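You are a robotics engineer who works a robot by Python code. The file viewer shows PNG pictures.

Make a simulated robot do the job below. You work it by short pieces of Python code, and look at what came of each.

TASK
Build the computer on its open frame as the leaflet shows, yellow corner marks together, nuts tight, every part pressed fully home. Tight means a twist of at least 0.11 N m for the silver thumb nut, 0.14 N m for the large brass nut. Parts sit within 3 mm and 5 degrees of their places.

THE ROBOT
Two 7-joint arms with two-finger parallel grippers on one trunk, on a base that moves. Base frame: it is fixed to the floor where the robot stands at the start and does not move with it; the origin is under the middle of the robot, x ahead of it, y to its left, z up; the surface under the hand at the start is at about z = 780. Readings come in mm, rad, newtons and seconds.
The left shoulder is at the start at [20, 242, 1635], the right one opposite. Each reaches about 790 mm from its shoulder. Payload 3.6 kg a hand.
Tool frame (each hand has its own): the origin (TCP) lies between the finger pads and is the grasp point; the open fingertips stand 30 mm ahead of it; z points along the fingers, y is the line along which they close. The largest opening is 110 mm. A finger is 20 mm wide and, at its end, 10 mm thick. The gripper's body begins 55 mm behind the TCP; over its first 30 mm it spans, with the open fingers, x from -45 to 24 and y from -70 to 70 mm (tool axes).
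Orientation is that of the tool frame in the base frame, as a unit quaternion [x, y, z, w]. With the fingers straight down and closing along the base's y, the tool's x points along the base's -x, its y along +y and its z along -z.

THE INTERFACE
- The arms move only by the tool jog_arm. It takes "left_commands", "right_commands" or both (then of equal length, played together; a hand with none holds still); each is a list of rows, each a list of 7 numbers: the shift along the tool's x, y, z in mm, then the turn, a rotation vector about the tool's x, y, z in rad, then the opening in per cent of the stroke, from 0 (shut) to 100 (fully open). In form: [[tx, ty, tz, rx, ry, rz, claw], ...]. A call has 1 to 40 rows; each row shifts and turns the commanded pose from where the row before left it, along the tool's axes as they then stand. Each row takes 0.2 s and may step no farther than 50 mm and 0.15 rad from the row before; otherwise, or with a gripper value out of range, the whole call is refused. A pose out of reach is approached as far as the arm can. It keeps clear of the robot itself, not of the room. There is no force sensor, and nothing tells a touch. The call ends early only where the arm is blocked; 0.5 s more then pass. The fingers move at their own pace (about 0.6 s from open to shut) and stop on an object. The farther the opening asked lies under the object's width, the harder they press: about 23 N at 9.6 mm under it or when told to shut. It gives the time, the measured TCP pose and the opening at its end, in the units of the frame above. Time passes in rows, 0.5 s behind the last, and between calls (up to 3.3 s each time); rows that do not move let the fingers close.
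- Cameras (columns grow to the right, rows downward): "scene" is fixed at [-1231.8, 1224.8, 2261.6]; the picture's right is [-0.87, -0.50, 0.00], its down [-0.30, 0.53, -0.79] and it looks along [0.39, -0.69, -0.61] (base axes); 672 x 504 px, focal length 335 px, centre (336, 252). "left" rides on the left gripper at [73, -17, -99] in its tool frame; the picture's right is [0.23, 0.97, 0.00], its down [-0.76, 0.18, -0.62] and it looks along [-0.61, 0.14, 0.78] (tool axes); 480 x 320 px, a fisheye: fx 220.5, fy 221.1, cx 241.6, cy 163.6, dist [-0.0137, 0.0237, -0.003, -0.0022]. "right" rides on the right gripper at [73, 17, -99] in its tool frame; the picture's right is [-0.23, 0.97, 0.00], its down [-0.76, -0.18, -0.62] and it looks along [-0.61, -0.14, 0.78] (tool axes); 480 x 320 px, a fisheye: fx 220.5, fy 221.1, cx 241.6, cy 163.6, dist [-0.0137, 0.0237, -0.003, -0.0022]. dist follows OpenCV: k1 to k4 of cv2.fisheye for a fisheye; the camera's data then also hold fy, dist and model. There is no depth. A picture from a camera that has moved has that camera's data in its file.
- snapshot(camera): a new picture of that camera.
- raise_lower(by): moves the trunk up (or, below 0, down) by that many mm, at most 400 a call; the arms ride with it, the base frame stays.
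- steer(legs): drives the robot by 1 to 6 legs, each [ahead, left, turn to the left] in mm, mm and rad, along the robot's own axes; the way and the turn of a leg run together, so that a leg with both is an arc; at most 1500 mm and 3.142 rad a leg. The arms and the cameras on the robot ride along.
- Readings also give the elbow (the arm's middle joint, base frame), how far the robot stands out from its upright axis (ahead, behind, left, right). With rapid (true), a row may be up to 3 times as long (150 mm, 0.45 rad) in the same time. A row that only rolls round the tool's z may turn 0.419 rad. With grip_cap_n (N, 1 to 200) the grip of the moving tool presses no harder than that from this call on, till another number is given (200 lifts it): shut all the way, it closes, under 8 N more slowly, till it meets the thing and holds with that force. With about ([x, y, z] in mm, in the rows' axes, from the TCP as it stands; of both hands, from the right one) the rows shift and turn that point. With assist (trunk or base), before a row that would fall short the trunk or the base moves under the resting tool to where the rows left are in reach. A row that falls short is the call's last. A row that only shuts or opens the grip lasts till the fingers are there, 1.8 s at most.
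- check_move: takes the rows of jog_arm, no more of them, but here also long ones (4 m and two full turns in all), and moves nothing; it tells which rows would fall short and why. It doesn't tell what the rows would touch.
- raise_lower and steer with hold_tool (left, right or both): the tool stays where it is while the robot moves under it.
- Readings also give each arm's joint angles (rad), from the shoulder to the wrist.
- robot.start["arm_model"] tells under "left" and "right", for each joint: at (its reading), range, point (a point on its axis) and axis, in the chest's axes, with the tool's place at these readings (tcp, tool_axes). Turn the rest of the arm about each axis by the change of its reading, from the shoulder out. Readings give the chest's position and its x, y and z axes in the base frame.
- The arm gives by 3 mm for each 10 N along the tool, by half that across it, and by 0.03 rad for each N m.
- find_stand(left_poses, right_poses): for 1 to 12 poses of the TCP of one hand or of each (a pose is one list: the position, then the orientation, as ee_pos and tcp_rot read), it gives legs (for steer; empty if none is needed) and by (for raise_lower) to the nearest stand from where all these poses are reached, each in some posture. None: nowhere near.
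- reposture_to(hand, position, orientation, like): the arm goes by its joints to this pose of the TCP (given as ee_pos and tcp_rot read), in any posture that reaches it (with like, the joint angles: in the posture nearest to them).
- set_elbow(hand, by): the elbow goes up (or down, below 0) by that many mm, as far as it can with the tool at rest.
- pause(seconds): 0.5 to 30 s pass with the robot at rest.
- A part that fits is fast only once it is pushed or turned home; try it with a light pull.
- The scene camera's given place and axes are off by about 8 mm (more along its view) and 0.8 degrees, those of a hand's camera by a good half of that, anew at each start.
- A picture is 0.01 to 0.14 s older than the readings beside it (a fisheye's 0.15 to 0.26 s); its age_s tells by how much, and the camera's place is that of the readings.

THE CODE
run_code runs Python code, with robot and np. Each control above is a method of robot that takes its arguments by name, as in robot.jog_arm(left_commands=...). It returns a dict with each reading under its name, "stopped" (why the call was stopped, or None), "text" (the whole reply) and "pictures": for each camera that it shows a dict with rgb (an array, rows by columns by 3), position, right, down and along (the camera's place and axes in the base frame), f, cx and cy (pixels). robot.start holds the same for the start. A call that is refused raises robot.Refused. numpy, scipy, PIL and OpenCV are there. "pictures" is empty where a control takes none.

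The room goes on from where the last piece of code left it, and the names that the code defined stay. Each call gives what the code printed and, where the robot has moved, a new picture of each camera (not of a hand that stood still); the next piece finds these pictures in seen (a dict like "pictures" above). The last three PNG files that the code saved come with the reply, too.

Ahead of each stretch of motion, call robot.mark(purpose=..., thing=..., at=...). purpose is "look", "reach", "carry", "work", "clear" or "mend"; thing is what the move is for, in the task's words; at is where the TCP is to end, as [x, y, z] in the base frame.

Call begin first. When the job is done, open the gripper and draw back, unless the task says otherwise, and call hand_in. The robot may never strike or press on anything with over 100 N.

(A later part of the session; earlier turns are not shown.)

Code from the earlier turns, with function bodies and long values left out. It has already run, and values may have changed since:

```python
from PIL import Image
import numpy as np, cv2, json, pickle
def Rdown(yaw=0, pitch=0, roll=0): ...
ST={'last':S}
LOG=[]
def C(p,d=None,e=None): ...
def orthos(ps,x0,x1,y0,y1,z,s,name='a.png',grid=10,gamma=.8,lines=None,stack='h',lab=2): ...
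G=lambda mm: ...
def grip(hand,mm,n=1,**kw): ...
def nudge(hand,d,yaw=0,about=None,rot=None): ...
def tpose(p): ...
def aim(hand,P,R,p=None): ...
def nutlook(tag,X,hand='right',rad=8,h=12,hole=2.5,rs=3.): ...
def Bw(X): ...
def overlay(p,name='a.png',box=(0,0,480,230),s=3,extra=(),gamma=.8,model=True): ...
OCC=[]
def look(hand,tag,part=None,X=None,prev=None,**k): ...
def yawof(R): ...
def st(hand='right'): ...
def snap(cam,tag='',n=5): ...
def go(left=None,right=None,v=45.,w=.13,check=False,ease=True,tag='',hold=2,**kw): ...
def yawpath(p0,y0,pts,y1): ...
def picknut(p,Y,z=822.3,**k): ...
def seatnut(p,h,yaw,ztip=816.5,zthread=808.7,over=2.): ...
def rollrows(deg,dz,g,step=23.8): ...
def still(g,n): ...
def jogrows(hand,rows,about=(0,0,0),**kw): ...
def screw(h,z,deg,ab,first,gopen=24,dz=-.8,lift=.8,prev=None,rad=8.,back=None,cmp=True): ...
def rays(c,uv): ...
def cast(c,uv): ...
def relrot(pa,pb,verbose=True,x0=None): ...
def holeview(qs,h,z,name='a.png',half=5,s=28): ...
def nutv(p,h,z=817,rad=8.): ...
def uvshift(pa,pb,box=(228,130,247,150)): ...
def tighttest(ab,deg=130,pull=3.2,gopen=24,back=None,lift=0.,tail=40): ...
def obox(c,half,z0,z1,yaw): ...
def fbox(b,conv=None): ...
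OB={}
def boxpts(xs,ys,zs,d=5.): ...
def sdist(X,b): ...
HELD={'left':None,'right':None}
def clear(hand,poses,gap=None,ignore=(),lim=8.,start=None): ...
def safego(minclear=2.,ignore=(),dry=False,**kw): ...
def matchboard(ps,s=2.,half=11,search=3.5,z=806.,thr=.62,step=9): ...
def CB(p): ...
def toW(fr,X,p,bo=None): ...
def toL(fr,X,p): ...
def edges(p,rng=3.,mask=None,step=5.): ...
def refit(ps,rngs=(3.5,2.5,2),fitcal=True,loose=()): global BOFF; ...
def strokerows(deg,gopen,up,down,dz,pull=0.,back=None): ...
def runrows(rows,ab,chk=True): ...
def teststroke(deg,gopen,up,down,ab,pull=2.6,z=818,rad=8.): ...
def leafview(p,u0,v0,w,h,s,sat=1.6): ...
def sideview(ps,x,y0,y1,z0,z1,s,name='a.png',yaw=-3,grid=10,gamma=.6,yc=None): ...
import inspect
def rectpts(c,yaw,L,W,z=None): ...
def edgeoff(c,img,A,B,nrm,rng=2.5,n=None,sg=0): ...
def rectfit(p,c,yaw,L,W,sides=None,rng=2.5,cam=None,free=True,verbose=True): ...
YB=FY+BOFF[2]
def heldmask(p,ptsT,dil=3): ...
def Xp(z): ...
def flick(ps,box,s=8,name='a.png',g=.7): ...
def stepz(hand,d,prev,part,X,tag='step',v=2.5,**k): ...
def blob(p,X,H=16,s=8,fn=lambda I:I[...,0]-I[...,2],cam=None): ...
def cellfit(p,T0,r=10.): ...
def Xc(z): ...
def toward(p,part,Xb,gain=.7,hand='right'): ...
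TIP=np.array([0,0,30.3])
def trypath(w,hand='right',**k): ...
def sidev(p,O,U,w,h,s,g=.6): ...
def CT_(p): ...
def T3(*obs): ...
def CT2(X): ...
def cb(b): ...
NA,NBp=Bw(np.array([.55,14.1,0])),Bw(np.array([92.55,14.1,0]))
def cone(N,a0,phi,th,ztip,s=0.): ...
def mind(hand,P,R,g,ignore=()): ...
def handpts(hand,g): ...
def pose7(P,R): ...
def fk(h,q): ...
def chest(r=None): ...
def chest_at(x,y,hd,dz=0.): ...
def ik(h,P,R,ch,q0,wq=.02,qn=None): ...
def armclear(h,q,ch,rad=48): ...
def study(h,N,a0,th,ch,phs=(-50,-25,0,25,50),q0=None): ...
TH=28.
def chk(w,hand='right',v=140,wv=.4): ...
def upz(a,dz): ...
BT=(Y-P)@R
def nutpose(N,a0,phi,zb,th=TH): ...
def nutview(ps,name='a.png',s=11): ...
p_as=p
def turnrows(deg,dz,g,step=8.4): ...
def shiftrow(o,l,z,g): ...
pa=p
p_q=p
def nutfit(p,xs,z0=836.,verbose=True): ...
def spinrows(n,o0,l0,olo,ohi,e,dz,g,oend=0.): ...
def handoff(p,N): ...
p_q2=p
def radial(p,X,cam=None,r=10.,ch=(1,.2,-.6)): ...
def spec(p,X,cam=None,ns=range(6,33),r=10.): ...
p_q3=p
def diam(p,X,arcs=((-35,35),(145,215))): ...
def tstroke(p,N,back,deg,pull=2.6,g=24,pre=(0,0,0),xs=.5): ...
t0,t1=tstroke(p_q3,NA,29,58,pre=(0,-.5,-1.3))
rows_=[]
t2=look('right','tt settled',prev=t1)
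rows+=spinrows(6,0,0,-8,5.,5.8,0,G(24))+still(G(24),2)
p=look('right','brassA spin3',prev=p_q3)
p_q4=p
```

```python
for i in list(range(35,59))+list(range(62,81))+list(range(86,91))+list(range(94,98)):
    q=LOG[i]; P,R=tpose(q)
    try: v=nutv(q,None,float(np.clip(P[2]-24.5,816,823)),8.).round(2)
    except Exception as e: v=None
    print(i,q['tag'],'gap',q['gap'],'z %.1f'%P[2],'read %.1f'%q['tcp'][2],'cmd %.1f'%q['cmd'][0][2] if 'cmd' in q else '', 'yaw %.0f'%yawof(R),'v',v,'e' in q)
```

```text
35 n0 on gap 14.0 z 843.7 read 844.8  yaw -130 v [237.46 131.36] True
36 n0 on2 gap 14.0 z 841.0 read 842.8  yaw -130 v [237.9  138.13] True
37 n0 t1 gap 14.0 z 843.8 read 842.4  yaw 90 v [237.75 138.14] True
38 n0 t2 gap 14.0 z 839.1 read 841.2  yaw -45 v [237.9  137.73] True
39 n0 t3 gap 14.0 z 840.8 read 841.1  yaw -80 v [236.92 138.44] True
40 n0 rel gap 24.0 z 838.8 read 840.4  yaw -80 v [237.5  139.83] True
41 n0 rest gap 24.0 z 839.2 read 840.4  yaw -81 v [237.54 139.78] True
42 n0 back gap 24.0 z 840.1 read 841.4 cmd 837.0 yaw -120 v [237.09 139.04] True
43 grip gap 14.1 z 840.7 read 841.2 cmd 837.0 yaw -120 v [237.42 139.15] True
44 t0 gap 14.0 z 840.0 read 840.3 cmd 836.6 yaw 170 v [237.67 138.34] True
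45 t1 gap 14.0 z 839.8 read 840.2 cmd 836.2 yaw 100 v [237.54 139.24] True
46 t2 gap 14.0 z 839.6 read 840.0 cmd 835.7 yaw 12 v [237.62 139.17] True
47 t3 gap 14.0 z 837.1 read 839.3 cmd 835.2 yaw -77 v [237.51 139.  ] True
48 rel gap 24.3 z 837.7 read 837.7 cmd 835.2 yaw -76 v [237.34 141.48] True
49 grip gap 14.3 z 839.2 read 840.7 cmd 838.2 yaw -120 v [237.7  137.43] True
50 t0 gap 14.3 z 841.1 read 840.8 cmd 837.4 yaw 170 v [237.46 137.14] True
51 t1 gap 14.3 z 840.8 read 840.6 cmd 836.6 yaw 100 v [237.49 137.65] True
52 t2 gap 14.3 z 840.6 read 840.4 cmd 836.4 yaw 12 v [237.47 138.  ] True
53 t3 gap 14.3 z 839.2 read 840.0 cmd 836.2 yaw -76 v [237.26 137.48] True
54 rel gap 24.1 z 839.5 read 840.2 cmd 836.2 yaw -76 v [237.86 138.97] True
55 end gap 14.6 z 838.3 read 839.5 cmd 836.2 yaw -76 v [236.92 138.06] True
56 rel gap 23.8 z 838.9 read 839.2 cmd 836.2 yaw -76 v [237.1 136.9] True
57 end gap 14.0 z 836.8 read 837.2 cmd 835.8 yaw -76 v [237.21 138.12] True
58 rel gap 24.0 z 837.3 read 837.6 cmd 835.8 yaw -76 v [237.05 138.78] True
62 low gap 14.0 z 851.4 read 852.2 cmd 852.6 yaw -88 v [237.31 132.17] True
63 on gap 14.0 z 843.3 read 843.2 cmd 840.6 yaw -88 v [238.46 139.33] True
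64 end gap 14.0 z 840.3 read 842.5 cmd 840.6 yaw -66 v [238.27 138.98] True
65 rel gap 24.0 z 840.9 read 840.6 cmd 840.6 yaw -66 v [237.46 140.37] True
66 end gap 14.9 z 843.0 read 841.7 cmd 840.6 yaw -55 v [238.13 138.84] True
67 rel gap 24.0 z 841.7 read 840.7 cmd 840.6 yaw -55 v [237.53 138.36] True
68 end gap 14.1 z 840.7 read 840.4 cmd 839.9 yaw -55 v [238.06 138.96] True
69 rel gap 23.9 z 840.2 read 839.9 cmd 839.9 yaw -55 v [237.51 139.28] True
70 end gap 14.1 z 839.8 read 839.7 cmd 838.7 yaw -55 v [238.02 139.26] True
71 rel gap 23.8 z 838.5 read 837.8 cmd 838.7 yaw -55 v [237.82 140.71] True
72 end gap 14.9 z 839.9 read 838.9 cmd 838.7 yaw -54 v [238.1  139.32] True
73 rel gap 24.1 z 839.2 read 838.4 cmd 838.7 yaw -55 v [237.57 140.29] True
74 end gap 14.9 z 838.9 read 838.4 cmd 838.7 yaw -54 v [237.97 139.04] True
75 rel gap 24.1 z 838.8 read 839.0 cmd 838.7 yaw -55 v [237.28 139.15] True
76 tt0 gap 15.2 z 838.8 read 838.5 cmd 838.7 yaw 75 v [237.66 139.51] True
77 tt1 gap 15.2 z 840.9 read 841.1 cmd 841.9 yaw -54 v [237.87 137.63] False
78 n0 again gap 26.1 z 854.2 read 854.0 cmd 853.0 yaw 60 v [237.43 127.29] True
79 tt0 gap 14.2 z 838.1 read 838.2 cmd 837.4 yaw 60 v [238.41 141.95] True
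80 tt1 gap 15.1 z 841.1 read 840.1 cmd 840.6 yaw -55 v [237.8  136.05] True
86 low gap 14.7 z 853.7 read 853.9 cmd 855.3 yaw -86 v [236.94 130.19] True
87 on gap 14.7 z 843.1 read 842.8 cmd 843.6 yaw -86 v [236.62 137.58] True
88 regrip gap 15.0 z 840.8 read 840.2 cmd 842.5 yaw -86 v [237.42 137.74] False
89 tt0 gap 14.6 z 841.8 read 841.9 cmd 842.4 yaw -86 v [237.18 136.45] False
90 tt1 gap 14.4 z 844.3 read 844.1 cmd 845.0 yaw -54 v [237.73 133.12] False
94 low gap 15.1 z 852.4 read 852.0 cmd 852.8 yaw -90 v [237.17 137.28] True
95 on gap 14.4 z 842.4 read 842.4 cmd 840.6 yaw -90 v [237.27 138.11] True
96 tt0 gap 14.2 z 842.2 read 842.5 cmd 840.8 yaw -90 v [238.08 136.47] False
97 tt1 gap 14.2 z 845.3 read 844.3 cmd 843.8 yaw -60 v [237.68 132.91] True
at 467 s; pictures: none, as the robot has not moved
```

```python
rows=spinrows(8,0,0,-9,4.5,5.8,-.05,G(24))+still(G(24),2); print(len(rows))
runrows(rows,BT); st()
p=look('right','brassA spin4',prev=p_q4); print(handoff(p,NA)); nutfit(p,.5); print(radial(p,(.5,14.2,838))[3:]); nutview([p_q,p_q4,p],s=9); p_q5=p
for q in(p_q,p_q4,p_q5): print(q['id'],diam(q,(.55,14.1,838)))
```

```text
86
right [563.7 310.8 856.3] yaw 173.5 c-m [-4.5  1.5 -3.9] [-0.03 -0.07  0.03] gap 23.7 q7 -0.241 bow -0.1531 None
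loc 207 n 166 med 0.12 e [-0.27  0.2  -0.82] [ 0.09  0.07 -0.13] sd [0.21 0.13 0.17]
(np.float64(-0.05303798517531149), np.float64(-0.8704557662928702), np.float64(829.2362995949699))
nutfit 207 [ 0.74 14.19] r 10.500 -> top z 842.7 n 72 cam [  5.  -4. 976.]
(array([  0.715,  13.4  , 838.   ]), np.float64(9.33096281074278))
200 (array([19.  , 19.35, 19.33]), np.float64(978.2))
206 (array([18.52, 19.04, 19.06]), np.float64(975.7))
207 (array([18.36, 18.94, 18.95]), np.float64(975.8))
at 485 s; pictures: scene, a.png
```

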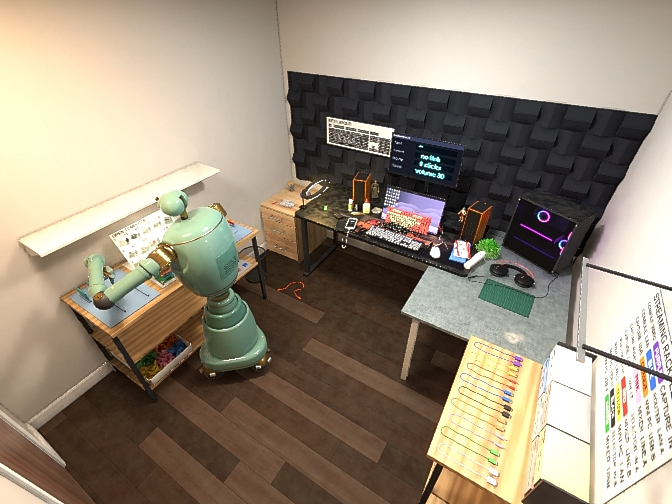

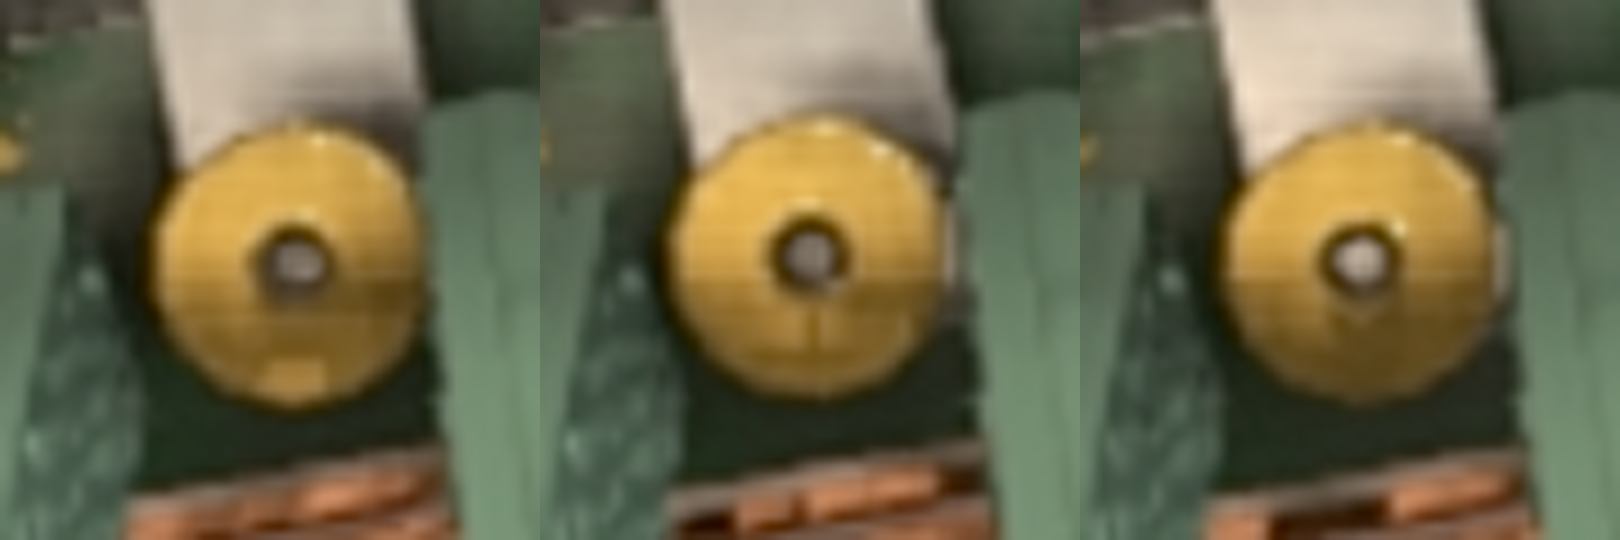

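```python
rows=spinrows(6,0,-.3,-9,4.5,5.8,-.05,G(24))+still(G(24),2); print(len(rows))
runrows(rows,BT); st()
p=look('right','brassA spin5',prev=p_q5); print(handoff(p,NA)); nutfit(p,.5); print(radial(p,(.5,14.2,838))[3:]); nutview([p_q4,p_q5,p],s=9); p_q6=p
for q in(p_q,p_q4,p_q5,p_q6): print(q['id'],diam(q,(.55,14.1,838)))
```

```text
66
right [563.7 308.9 855. ] yaw 173.5 c-m [-4.5  3.1 -2.9] [-0.14 -0.06  0.01] gap 23.9 q7 -0.239 bow -0.1533 None
loc 208 n 166 med 0.11 e [0.07 0.71 0.05] [ 0.08  0.05 -0.13] sd [0.19 0.12 0.17]
(np.float64(-0.4154502882498782), np.float64(1.100142185016637), np.float64(828.3562380945266))
nutfit 208 [ 0.5  14.16] r 10.143 -> top z 838.0 n 72 cam [  5.  -6. 975.]
(array([  0.594,  13.152, 838.   ]), np.float64(9.250102486721058))
200 (array([19.  , 19.35, 19.33]), np.float64(978.2))
206 (array([18.52, 19.04, 19.06]), np.float64(975.7))
207 (array([18.36, 18.94, 18.95]), np.float64(975.8))
208 (array([18.  , 18.69, 18.82]), np.float64(974.9))
at 499 s; pictures: scene, a.png
```

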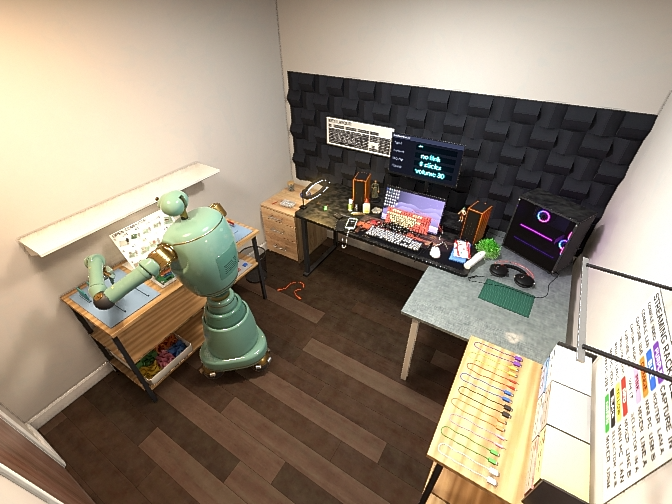

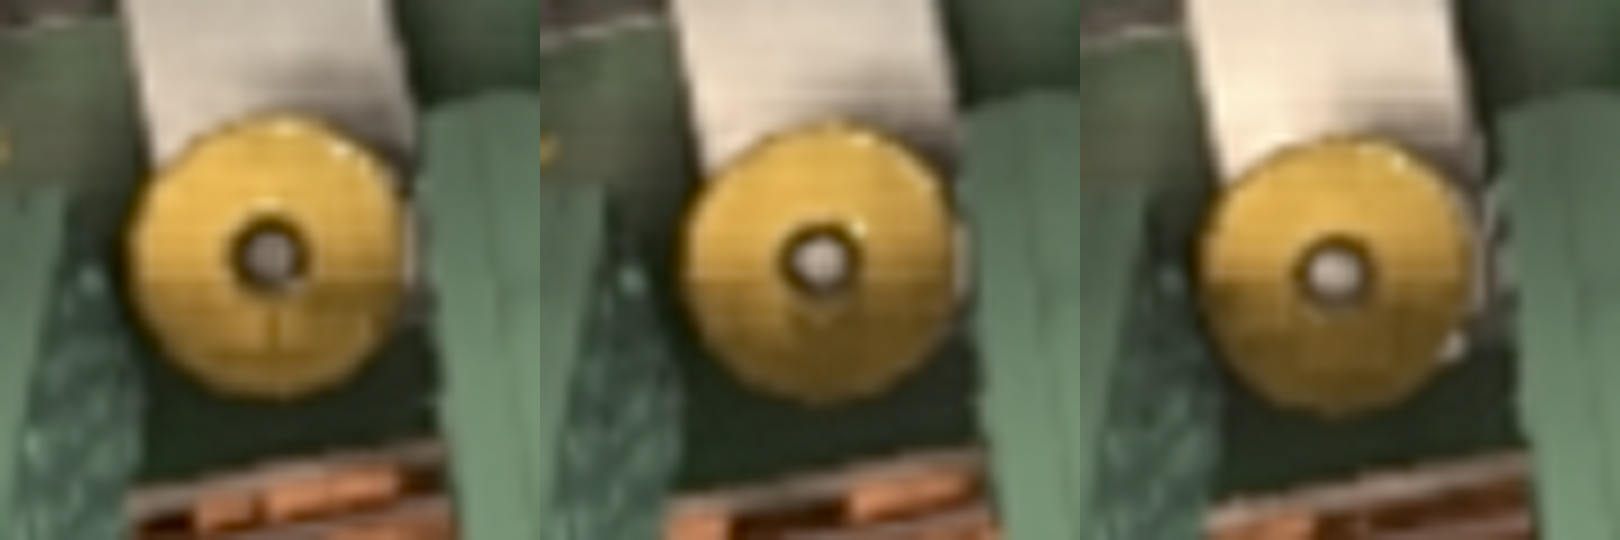

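```python
rows=spinrows(7,0,.3,-9.5,4.,5.8,-.03,G(24))+still(G(24),2); print(len(rows))
runrows(rows,BT); st()
p=look('right','brassA spin6',prev=p_q6); print(handoff(p,NA)); nutfit(p,.5); print(radial(p,(.5,14.2,838))[3:]); nutview([p_q5,p_q6,p],s=9); p_q7=p
for q in(p_q,p_q5,p_q6,p_q7): print(q['id'],diam(q,(.55,14.1,838)))
```

```text
76
right [564.  310.2 853.9] yaw 173.4 c-m [-4.8  2.1 -2. ] [-0.05  0.04  0.14] gap 23.9 q7 -0.246 bow -0.1525 None
loc 209 n 169 med 0.11 e [-0.2   0.41 -0.01] [ 0.11  0.03 -0.08] sd [0.19 0.12 0.17]
(np.float64(-0.20929287769440683), np.float64(1.079591290300017), np.float64(827.1016535406308))
nutfit 209 [ 0.57 14.06] r 10.124 -> top z 837.7 n 72 cam [  5.  -6. 974.]
(array([  0.671,  13.155, 838.   ]), np.float64(9.201970962552249))
200 (array([19.  , 19.35, 19.33]), np.float64(978.2))
207 (array([18.36, 18.94, 18.95]), np.float64(975.8))
208 (array([18.  , 18.69, 18.82]), np.float64(974.9))
209 (array([17.82, 18.68, 18.82]), np.float64(973.7))
at 514 s; pictures: scene, a.png
```

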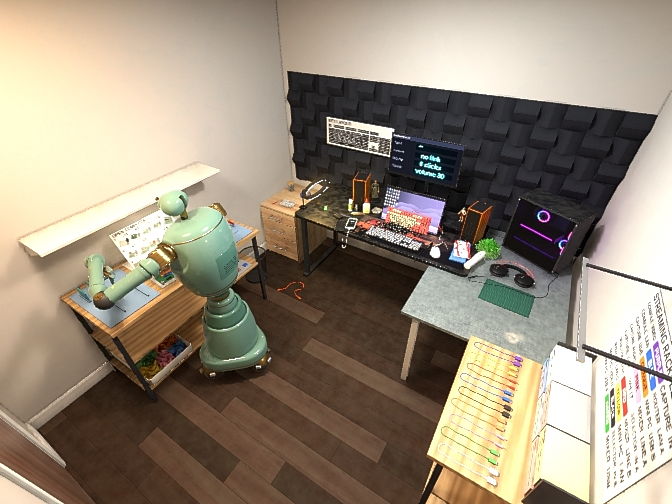

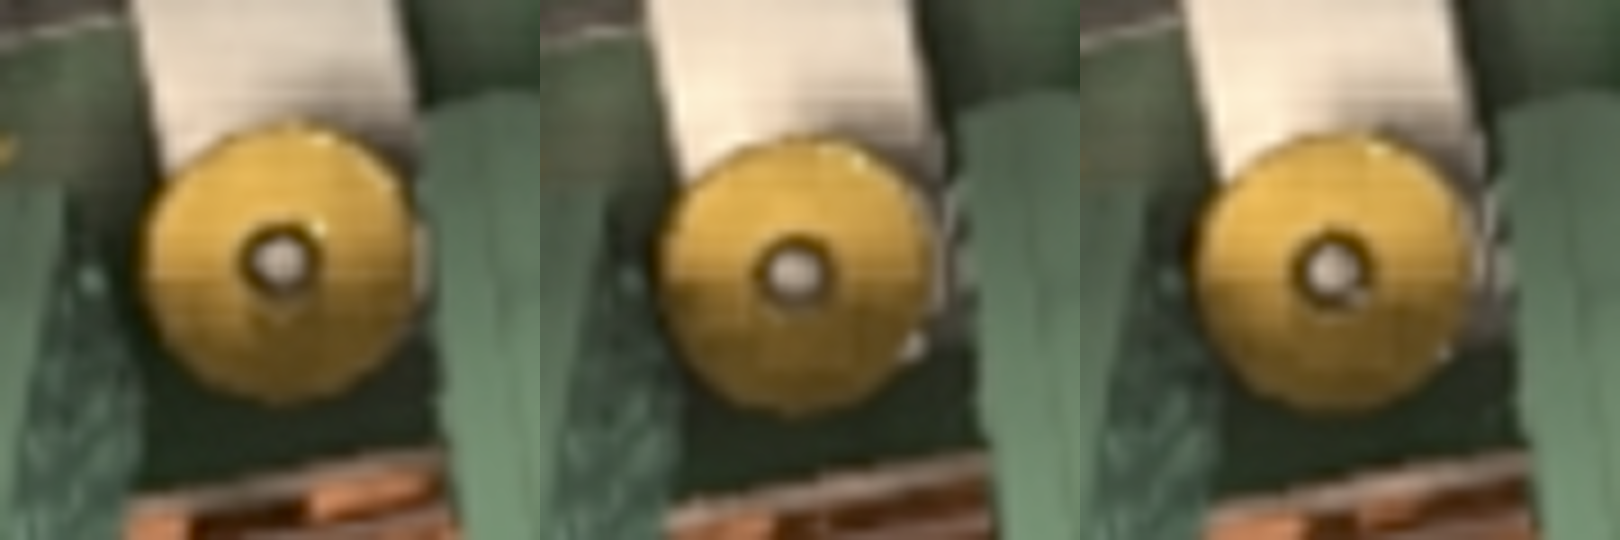

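```python
t0,t1=tstroke(p_q7,NA,29,58,pre=(0,-.5,1.2),pull=3.2)
print(np.degrees(t1['e'][3:]).round(2))
```

```text
before [ -0.3    0.01 829.98] after [ -1.14  -0.29 831.71] rose 1.73 c-true z -3.6 -2.2 yaw lag 0.09 -> -0.85 gap 17.8 18.9
right [566.5 316.3 857.2] yaw 144.4 c-m [-4.7  3.  -0.9] [ 0.12 -0.33  0.24] gap 18.9 q7 0.347 bow -0.1529 None
[0.16 0.09 1.01]
at 519 s; pictures: scene, right, a.png
```

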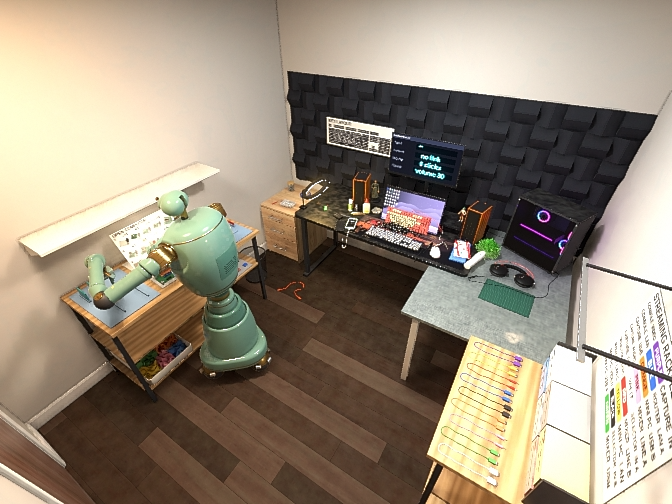

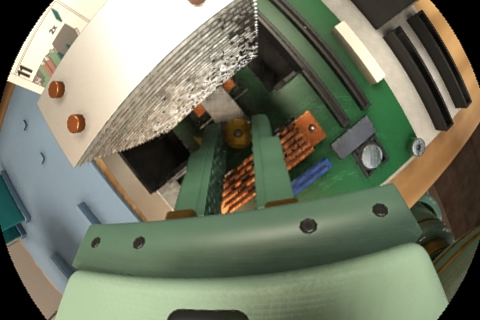

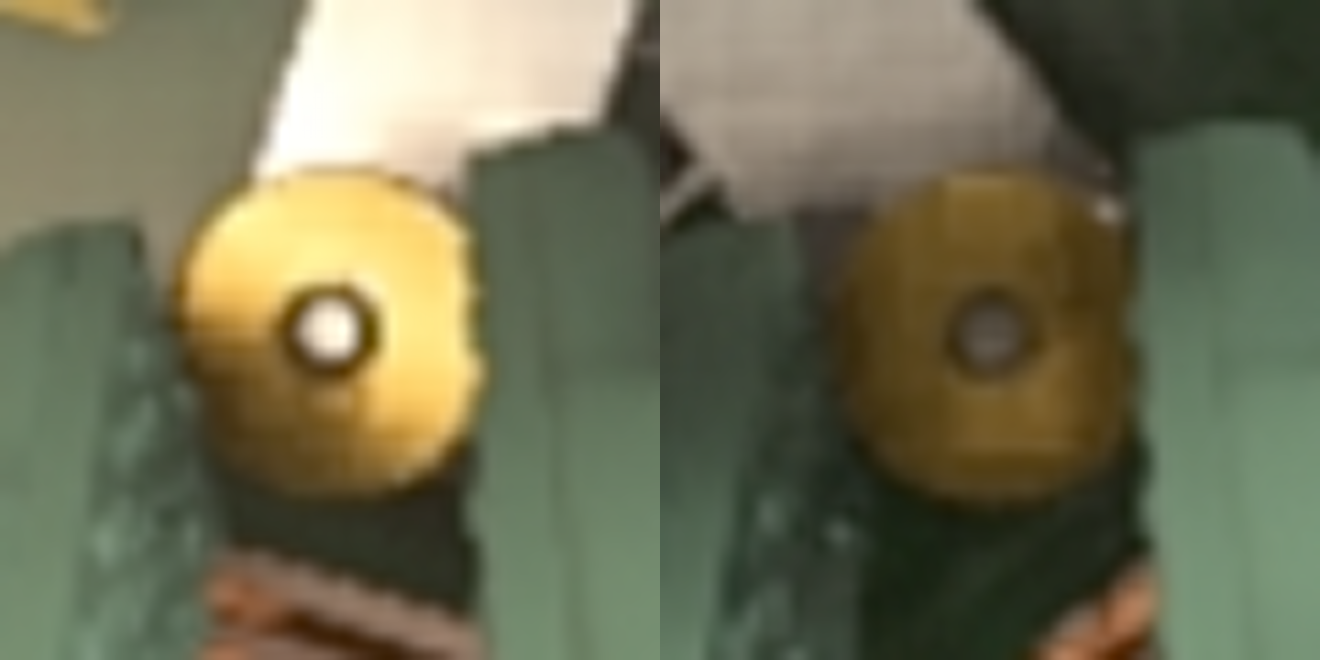

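```python
def gstroke(back,parts,dz=0.,g=24,pre=(0,0,0)):
    rows=[shiftrow(*pre,G(g))]+still(G(g),1)+turnrows(back,dz,G(g))+still(0,3); runrows(rows,BT); out=[ST['last']['right_finger_gap']]
    for d in parts: runrows(turnrows(-d,0,0),BT); out.append(ST['last']['right_finger_gap'])
    print('gaps',out); st()
gstroke(58,[19.3]*3,dz=-3.2,pre=(.5,0,0))
p=look('right','brassA end',prev=t1); print(handoff(p,NA)); nutview([t1,p]); p_ae=p
```

```text
gaps [18.8, 18.6, 18.1, 18.9]
right [564.2 316.7 857.2] yaw 144.7 c-m [-2.9  2.8 -4.1] [-0.12 -0.54  0.02] gap 18.9 q7 0.33 bow -0.1531 None
loc 212 n 231 med 0.12 e [1.51 0.02 0.44] [ 0.04 -0.31  0.83] sd [0.18 0.1  0.37]
(np.float64(-0.4210942963444522), np.float64(-0.3396613430544058), np.float64(829.9922834739504))
at 525 s; pictures: scene, a.png
```

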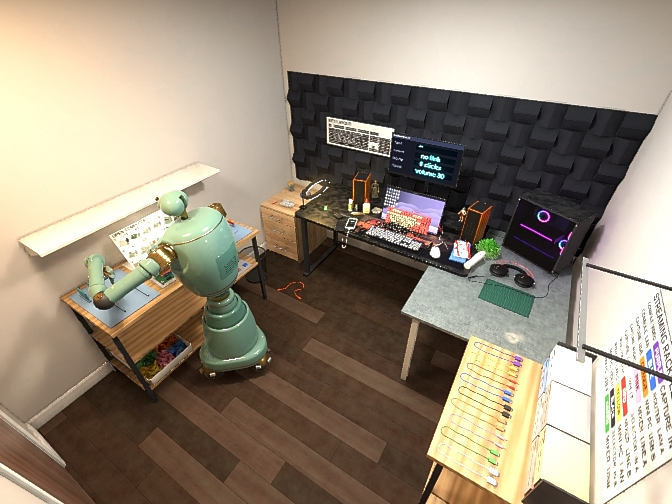

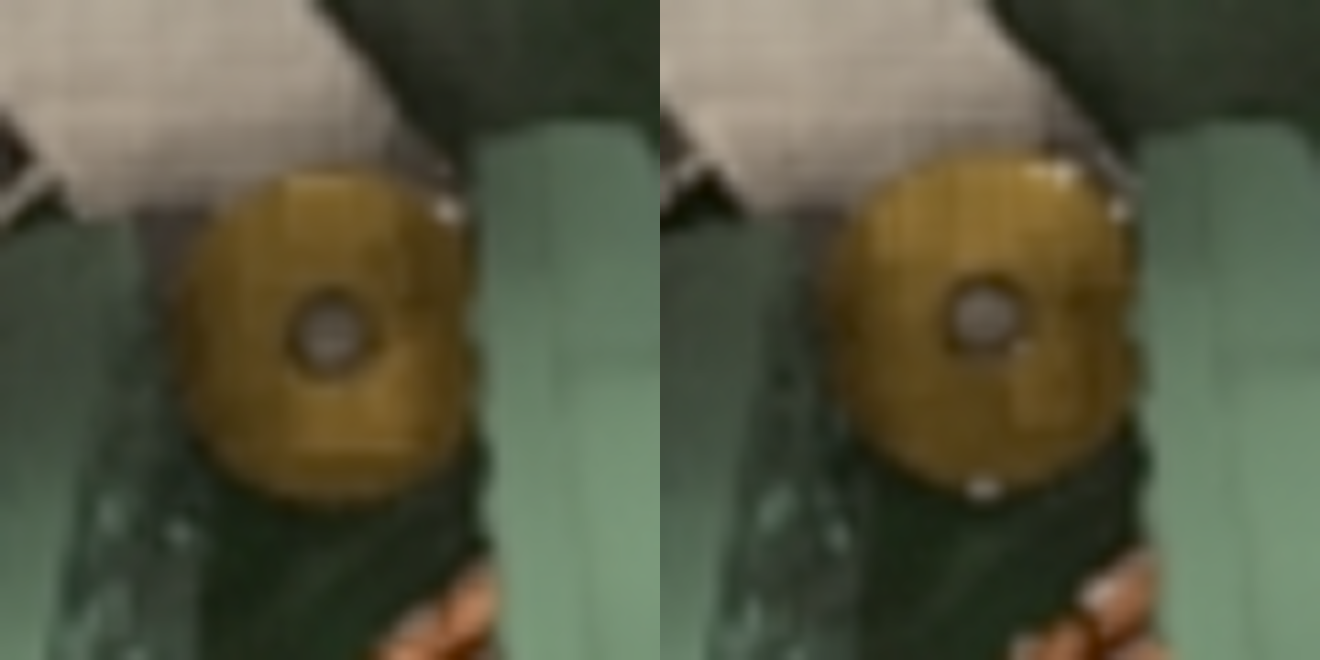

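```python
gstroke(58,[19.3]*3,dz=0)
p=look('right','brassA end2',prev=p_ae); print(handoff(p,NA)); nutview([p_ae,p]); p_ae2=p
```

```text
gaps [18.5, 19.1, 17.7, 19.1]
right [564.6 317.4 856.3] yaw 145.2 c-m [-3.3  2.1 -3.2] [ 0.18 -0.05 -0.45] gap 19.1 q7 0.34 bow -0.153 None
loc 213 n 208 med 0.19 e [ 1.26 -0.54 -0.19] [0.22 0.18 1.76] sd [0.2  0.11 0.4 ]
(np.float64(-0.7004882919792141), np.float64(-0.1991569529083576), np.float64(829.282892582744))
at 532 s; pictures: scene, a.png
```

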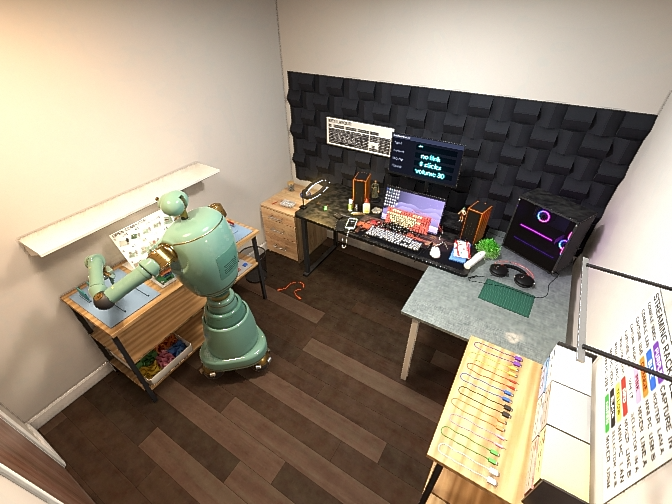

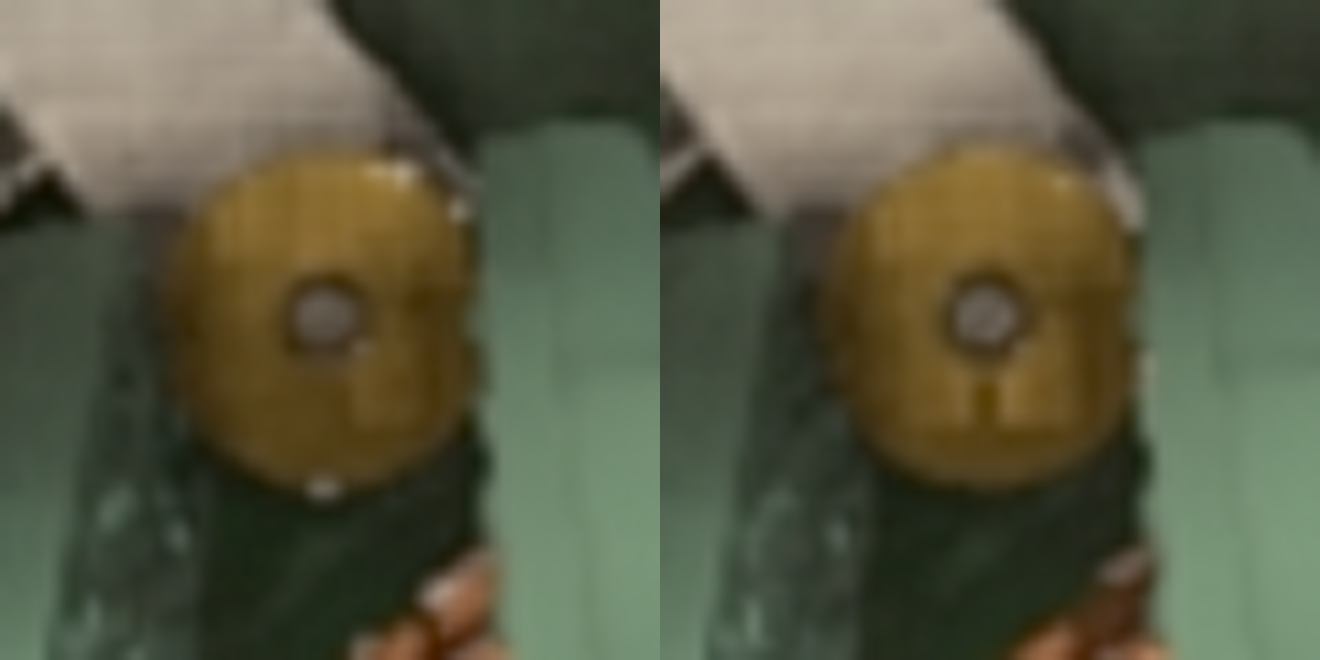

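```python
def Craw(q):
    q2=dict(q); q2['e']=np.zeros(6); return q2
ims=[]
for q in (LOG[199],p_ae2):
    q2=Craw(q); ims.append(overlay(q2,None,box=(180,0,480,220),s=3))
Image.fromarray(np.hstack(ims)).save('a.png')
for q in (LOG[199],LOG[204],LOG[211],p_ae,p_ae2): print(q['id'],yawof(q['Rt']),yawof(q['tp'][1]),yawof(tpose(q)[1]),q['e'][:3].round(2))
```

```text
199 143.64857497153753 143.57691307715103 143.73580132679572 [0.04 0.04 0.58]
204 144.3140517726343 144.37395103381712 145.24149373694902 [0.78 0.39 0.87]
211 144.41297745492744 144.37538056862914 145.34521063894675 [0.4  0.2  1.19]
212 144.68815480897985 144.6739911396928 145.39653854139897 [1.51 0.02 0.44]
213 145.24120393599446 145.22758422799834 146.94375486888882 [ 1.26 -0.54 -0.19]
at 532 s; pictures: a.png
```

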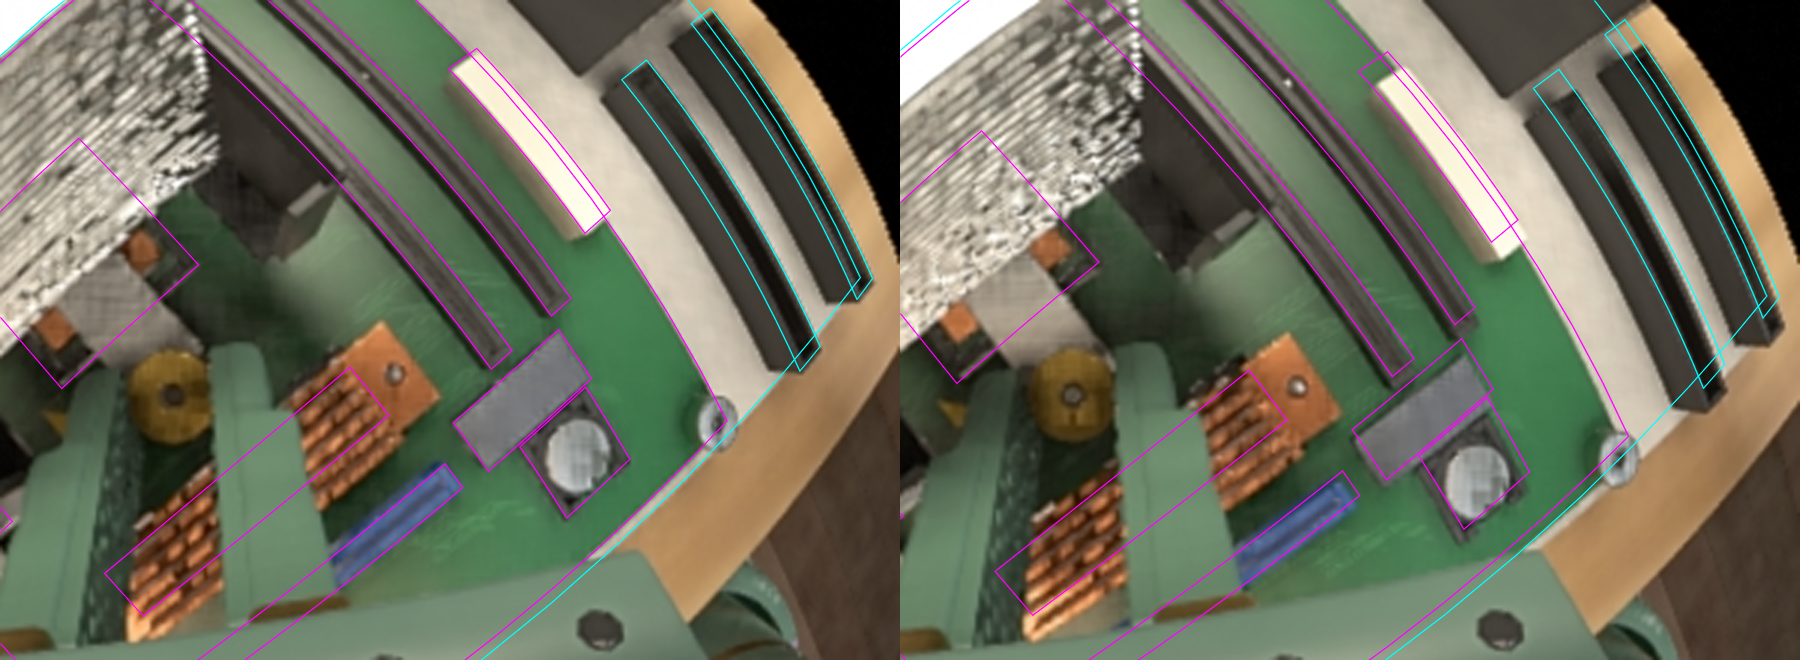

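```python
robot.mark(purpose='clear',thing='brass nut',at=[556.,310.,905.])
HELD['right']=None
runrows(still(G(24),2)+turnrows(24,30,G(24))+[shiftrow(6,0,18,G(28))]+still(G(28),2),BT); st()
q=dict(p_q7); q['e']=np.zeros(6); p=look('right','brassA done',prev=q); p_ad=p
OB['nutA']=fbox([-10,11,3.5,24.5,822,836],Bw); OCC.append(('B',[-10,11,3.5,24.5,822,836,214]))
NBm=np.array([775.,-158.5,0])
print([(a,mind('right',*cone(NBm,a,0,TH,795.5),30,ignore=('brassB','table'))) for a in range(0,360,15)])
```

```text
right [557.2 313.3 903.6] yaw 168.3 c-m [-4.1  2.1 -2.5] [-0.3   0.18  0.25] gap 27.9 q7 0.019 bow -0.1536 None
loc 214 n 247 med 0.12 e [-0.05  0.99  0.17] [ 0.02  0.05 -0.21] sd [0.24 0.17 0.38]
[(0, (-12.5, 'finger', 'gpu')), (15, (-9.2, 'finger', 'gpu')), (30, (-7.2, 'finger', 'gpu')), (45, (-7.2, 'body', 'leaflet')), (60, (-0.2, 'body', 'leaflet')), (75, (-9.5, 'body', 'fan')), (90, (-10.7, 'body', 'fan')), (105, (-12.1, 'body', 'fan')), (120, (-12.7, 'finger', 'fan')), (135, (-12.7, 'body', 'fan')), (150, (-12.3, 'body', 'fan')), (165, (-12.7, 'body', 'fan')), (180, (-10.5, 'finger', 'fan')), (195, (-12.9, 'finger', 'fan')), (210, (-10.5, 'finger', 'fan')), (225, (-9.9, 'finger', 'gpu')), (240, (-12.7, 'finger', 'gpu')), (255, (-12.9, 'finger', 'gpu')), (270, (-12.5, 'finger', 'gpu')), (285, (-12.5, 'body', 'gpu')), (300, (-11.6, 'body', 'gpu')), (315, (-11.9, 'body', 'gpu')), (330, (-13.8, 'finger', 'gpu')), (345, (-13.6, 'finger', 'gpu'))]
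at 535 s; pictures: scene, right
```

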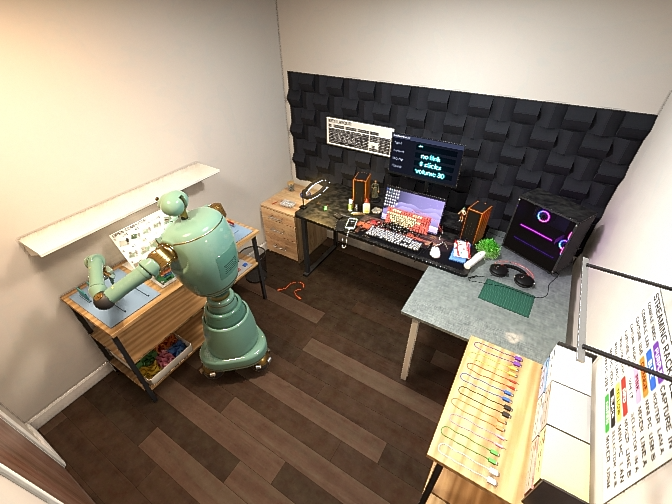

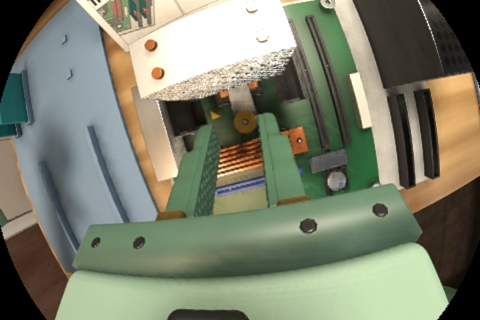

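```python
ims=[orthos([LOG[i]],690,830,-215,-55,z,4,name=None,grid=10,gamma=.6) for i,z in ((98,790),(99,790),(98,867),(137,790),(137,867),(133,855))]
Image.fromarray(np.vstack([np.hstack(ims[:3]),np.hstack(ims[3:])])).save('a.png')
print([C(LOG[i])['position'].round() for i in(98,99,137,133)])
```

```text
[array([ 714., -156.,  953.]), array([ 712., -154.,  915.]), array([ 656., -283.,  961.]), array([ 659., -285.,  946.])]
at 535 s; pictures: a.png
```

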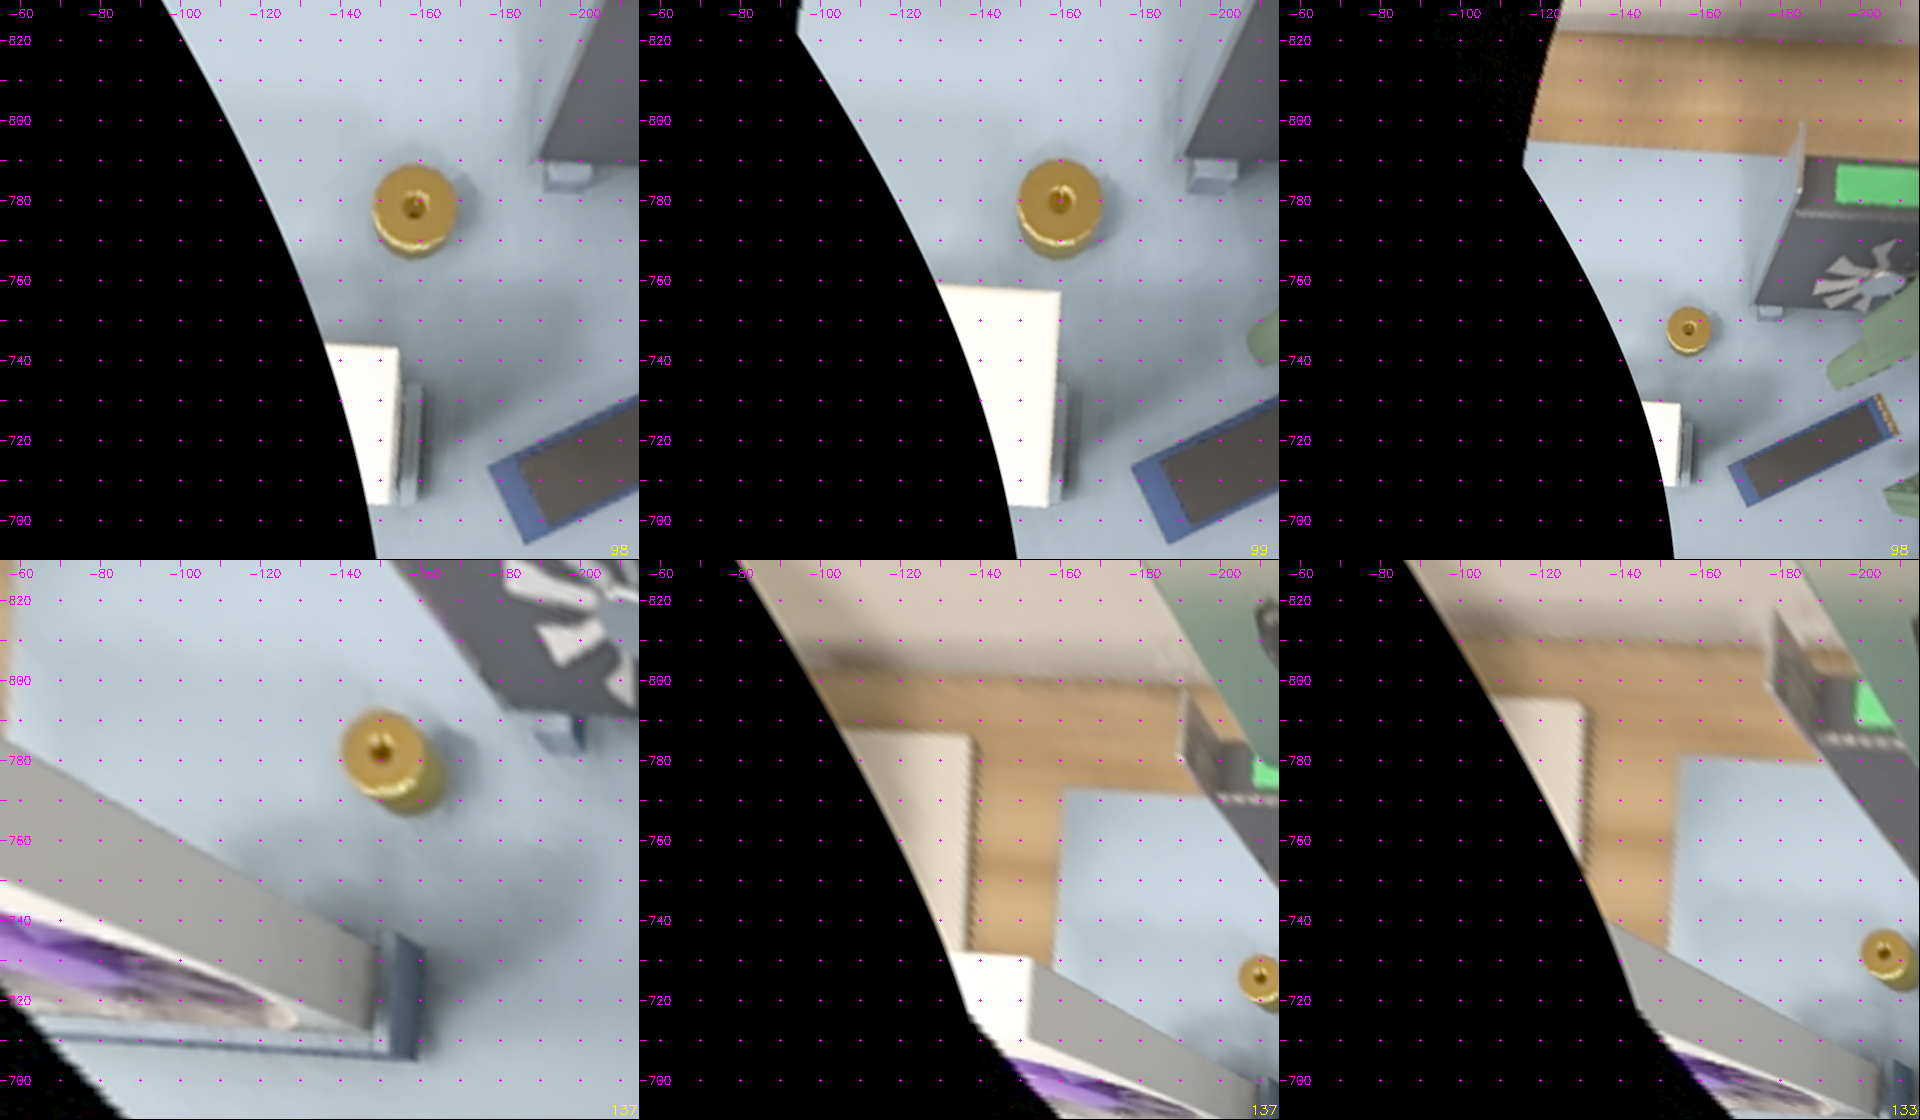

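```python
OB['fan']=obox((722,-114),(10.5,40.5),787,868.5,-3); OB['fanrest']=obox((722,-114),(16,47),787,802,-3)
OB['gpu']=obox((790.5,-262),(9.5,76),797,855,-3); OB['gpubr']=obox((794,-186.5),(10,1.5),797,864.5,-3)
for th in(10,14,17,20,24,28):
    zt=791.5+10*np.sin(np.radians(th)); res=[(a,)+mind('right',*cone(NBm,a,0,th,zt),29,ignore=('brassB','table')) for a in range(-180,180,10)]
    res.sort(key=lambda r:-r[1]); print(th,res[:6])
    zt=824+10*np.sin(np.radians(th))
    print('    stud',[(ph,mind('right',*cone(NBp,YB,ph,th,zt),25,ignore=('stud_a','stud_b','cbar','board','cpu'))[:2]) for ph in(0,20,30,40,50)])
```

```text
10 [(-70, 9.4, 'body', 'gpubr'), (-60, 8.3, 'body', 'gpubr'), (-80, 6.7, 'finger', 'gpubr'), (-50, 6.2, 'finger', 'gpubr'), (60, 4.9, 'finger', 'gpubr'), (-90, 3.5, 'finger', 'gpubr')]
    stud [(0, (16.2, 'cam')), (20, (6.1, 'body')), (30, (-0.2, 'body')), (40, (-5.7, 'body')), (50, (-11.9, 'body'))]
14 [(-60, 7.6, 'body', 'gpubr'), (-70, 5.9, 'finger', 'gpubr'), (60, 5.1, 'finger', 'gpubr'), (-50, 3.7, 'finger', 'gpubr'), (70, 2.0, 'body', 'fan'), (-80, 1.9, 'finger', 'gpubr')]
    stud [(0, (17.2, 'finger')), (20, (10.4, 'finger')), (30, (4.0, 'body')), (40, (-1.8, 'body')), (50, (-8.5, 'body'))]
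17 [(-60, 6.8, 'body', 'gpubr'), (60, 5.2, 'finger', 'gpubr'), (-50, 3.4, 'finger', 'gpu'), (-70, 2.6, 'finger', 'gpubr'), (50, 2.3, 'finger', 'gpubr'), (70, 1.9, 'body', 'fan')]
    stud [(0, (17.7, 'finger')), (20, (11.1, 'finger')), (30, (8.1, 'body')), (40, (1.2, 'body')), (50, (-4.9, 'body'))]
20 [(60, 5.4, 'finger', 'gpubr'), (-60, 4.6, 'finger', 'gpubr'), (50, 2.4, 'finger', 'gpubr'), (-50, 1.3, 'finger', 'gpu'), (70, 1.2, 'body', 'fan'), (40, -0.2, 'finger', 'gpubr')]
    stud [(0, (18.3, 'finger')), (20, (11.9, 'finger')), (30, (9.7, 'finger')), (40, (4.4, 'body')), (50, (-1.4, 'body'))]
24 [(60, 5.6, 'finger', 'gpubr'), (50, 2.6, 'finger', 'gpubr'), (70, 0.8, 'body', 'fan'), (-60, 0.2, 'body', 'gpu'), (40, -0.1, 'body', 'leaflet'), (-70, -1.0, 'finger', 'gpubr')]
    stud [(0, (19.1, 'finger')), (20, (12.9, 'finger')), (30, (10.9, 'finger')), (40, (9.2, 'finger')), (50, (3.3, 'body'))]
28 [(70, -0.1, 'body', 'leaflet'), (60, -0.2, 'body', 'leaflet'), (30, -1.3, 'finger', 'gpubr'), (20, -3.2, 'finger', 'gpu'), (-140, -4.1, 'finger', 'gpu'), (50, -4.1, 'body', 'leaflet')]
    stud [(0, (20.0, 'finger')), (20, (14.1, 'finger')), (30, (12.1, 'finger')), (40, (10.5, 'finger')), (50, (6.4, 'finger'))]
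at 535 s; pictures: none, as the robot has not moved
```

```python
TH=17.; zt=791.5+10*np.sin(np.radians(TH))
e_=cone(NBm,60,0,TH,zt)
w=[((560,235,945),Rdown(150,-24),G(29)),((640,110,960),Rdown(110,-20)),((750,-90,945),Rdown(70,-TH)),upz(e_,85),upz(e_,42)]
chk(w+[e_,upz(e_,90),((750,0,965),Rdown(45,-TH)),((705,200,965),Rdown(20,-TH)),upz(cone(NBp,YB,20,TH,827),60),cone(NBp,YB,20,TH,827),cone(NBp,YB,30,TH,827),cone(NBp,YB,-30,TH,827)])
robot.mark(purpose='reach',thing='brass nut',at=[float(x) for x in e_[0]])
if safego(right=w,minclear=5):
    st(); p_b,Yb=nutlook('brassB hover',(775,-158.5,800.8),rad=10,h=10,rs=4)
```

```text
every row is in reach
right clearance <8: {('finger', 'gpubr'): (5.2, 18), ('finger', 'gpu'): (6.3, 18)} of 19 rows
every row is in reach
right [ 782.6 -152.8  868.4] yaw 59.9 c-m [-3.2  2.  -3. ] [-0.14  0.06  0.08] gap 27.9 q7 -0.077 bow -0.1521 None
nut [ 774.3 -158.9  800.8] tool [-10.065   3.952  66.778] P [ 782.61  -152.539  867.634]
at 539 s; pictures: scene, right, a.png
```

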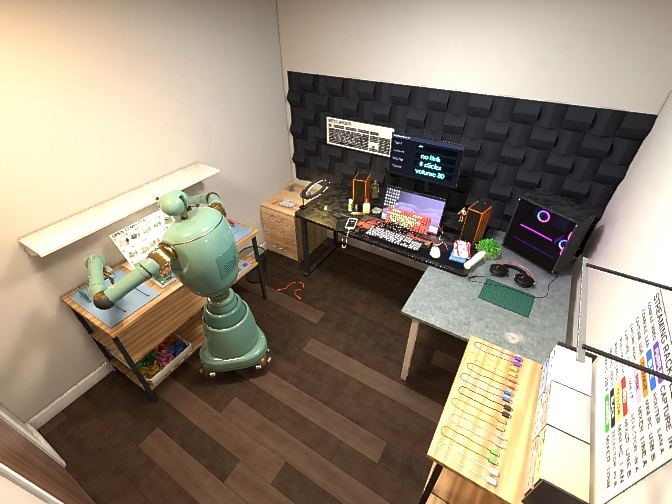

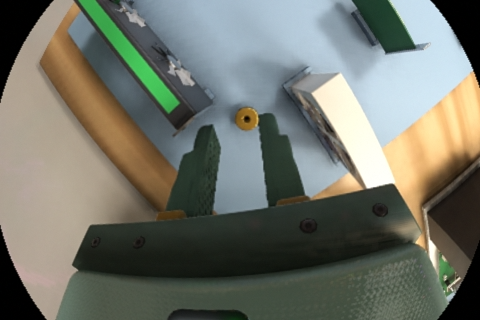

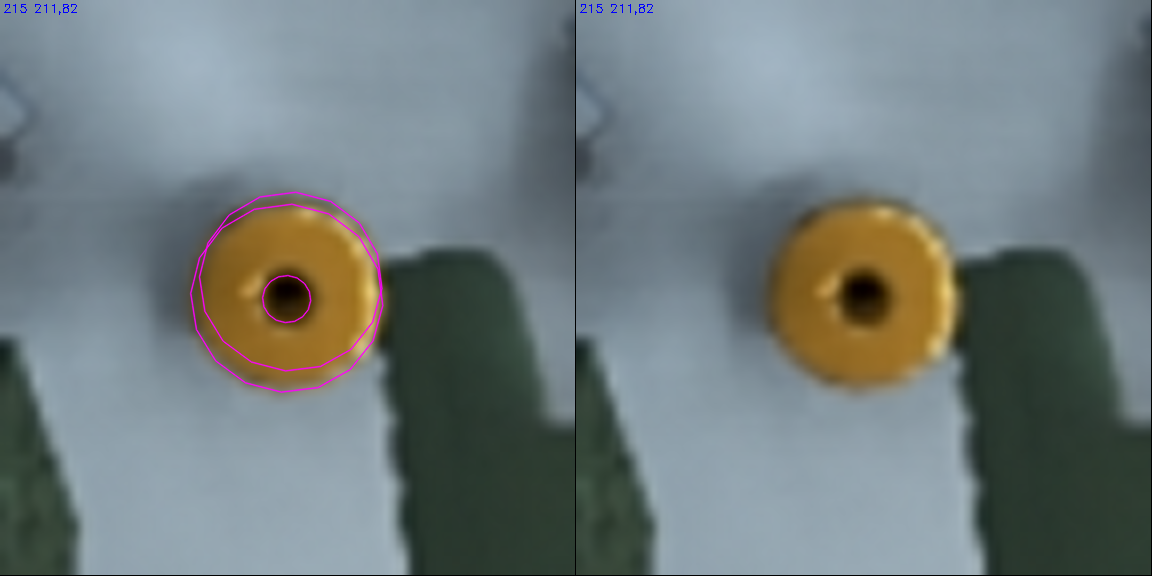

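```python
NBm=np.array([*Yb[:2],0]); a=aim('right',*cone(NBm,60,0,TH,794.6),p_b)
go(right=[(a[0]+[0,0,30],a[1]),(a[0],)],v=11); st()
p,Y=nutlook('brassB low',Yb,rad=10,h=10); P,R=tpose(p); tip=P+R@TIP; print(tip,Y-tip)
d=Y-tip; d[2]=0
if np.linalg.norm(d)>.8: go(right=[nudge('right',d*.8)],v=4,ease=False,hold=0)
grip('right',0,n=3); st()
p_bg,Y=nutlook('brassB grip',Y,rad=10,h=10); P,R=tpose(p_bg); print(P+R@TIP)
BT=(Y-P)@R; BAX=R.T@np.array([0,0,1.]); BB=BT-13*BAX; print(BT,BB)
```

```text
right [ 779.7 -149.8  823.6] yaw 60.1 c-m [-4.2  0.3 -2.3] [-0.28  0.    0.05] gap 27.9 q7 -0.136 bow -0.152 None
nut [ 774.3 -159.1  800.8] tool [ 3.702 -0.45  25.725] P [ 779.46  -149.365  824.344]
[ 775.006 -156.951  795.349] [-0.706 -2.149  5.451]
right [ 780.2 -152.8  823.5] yaw 59.9 c-m [-5.2  1.6 -2.2] [-0.33  0.12  0.19] gap 17.6 q7 -0.143 bow -0.1521 None
nut [ 775.4 -160.2  800.8] tool [ 1.916 -0.146 24.722] P [ 779.805 -152.339  823.902]
[ 775.373 -159.937  794.906]
[ 1.916 -0.146 24.722] [-1.857 -0.165 37.162]
at 543 s; pictures: scene, right, a.png
```

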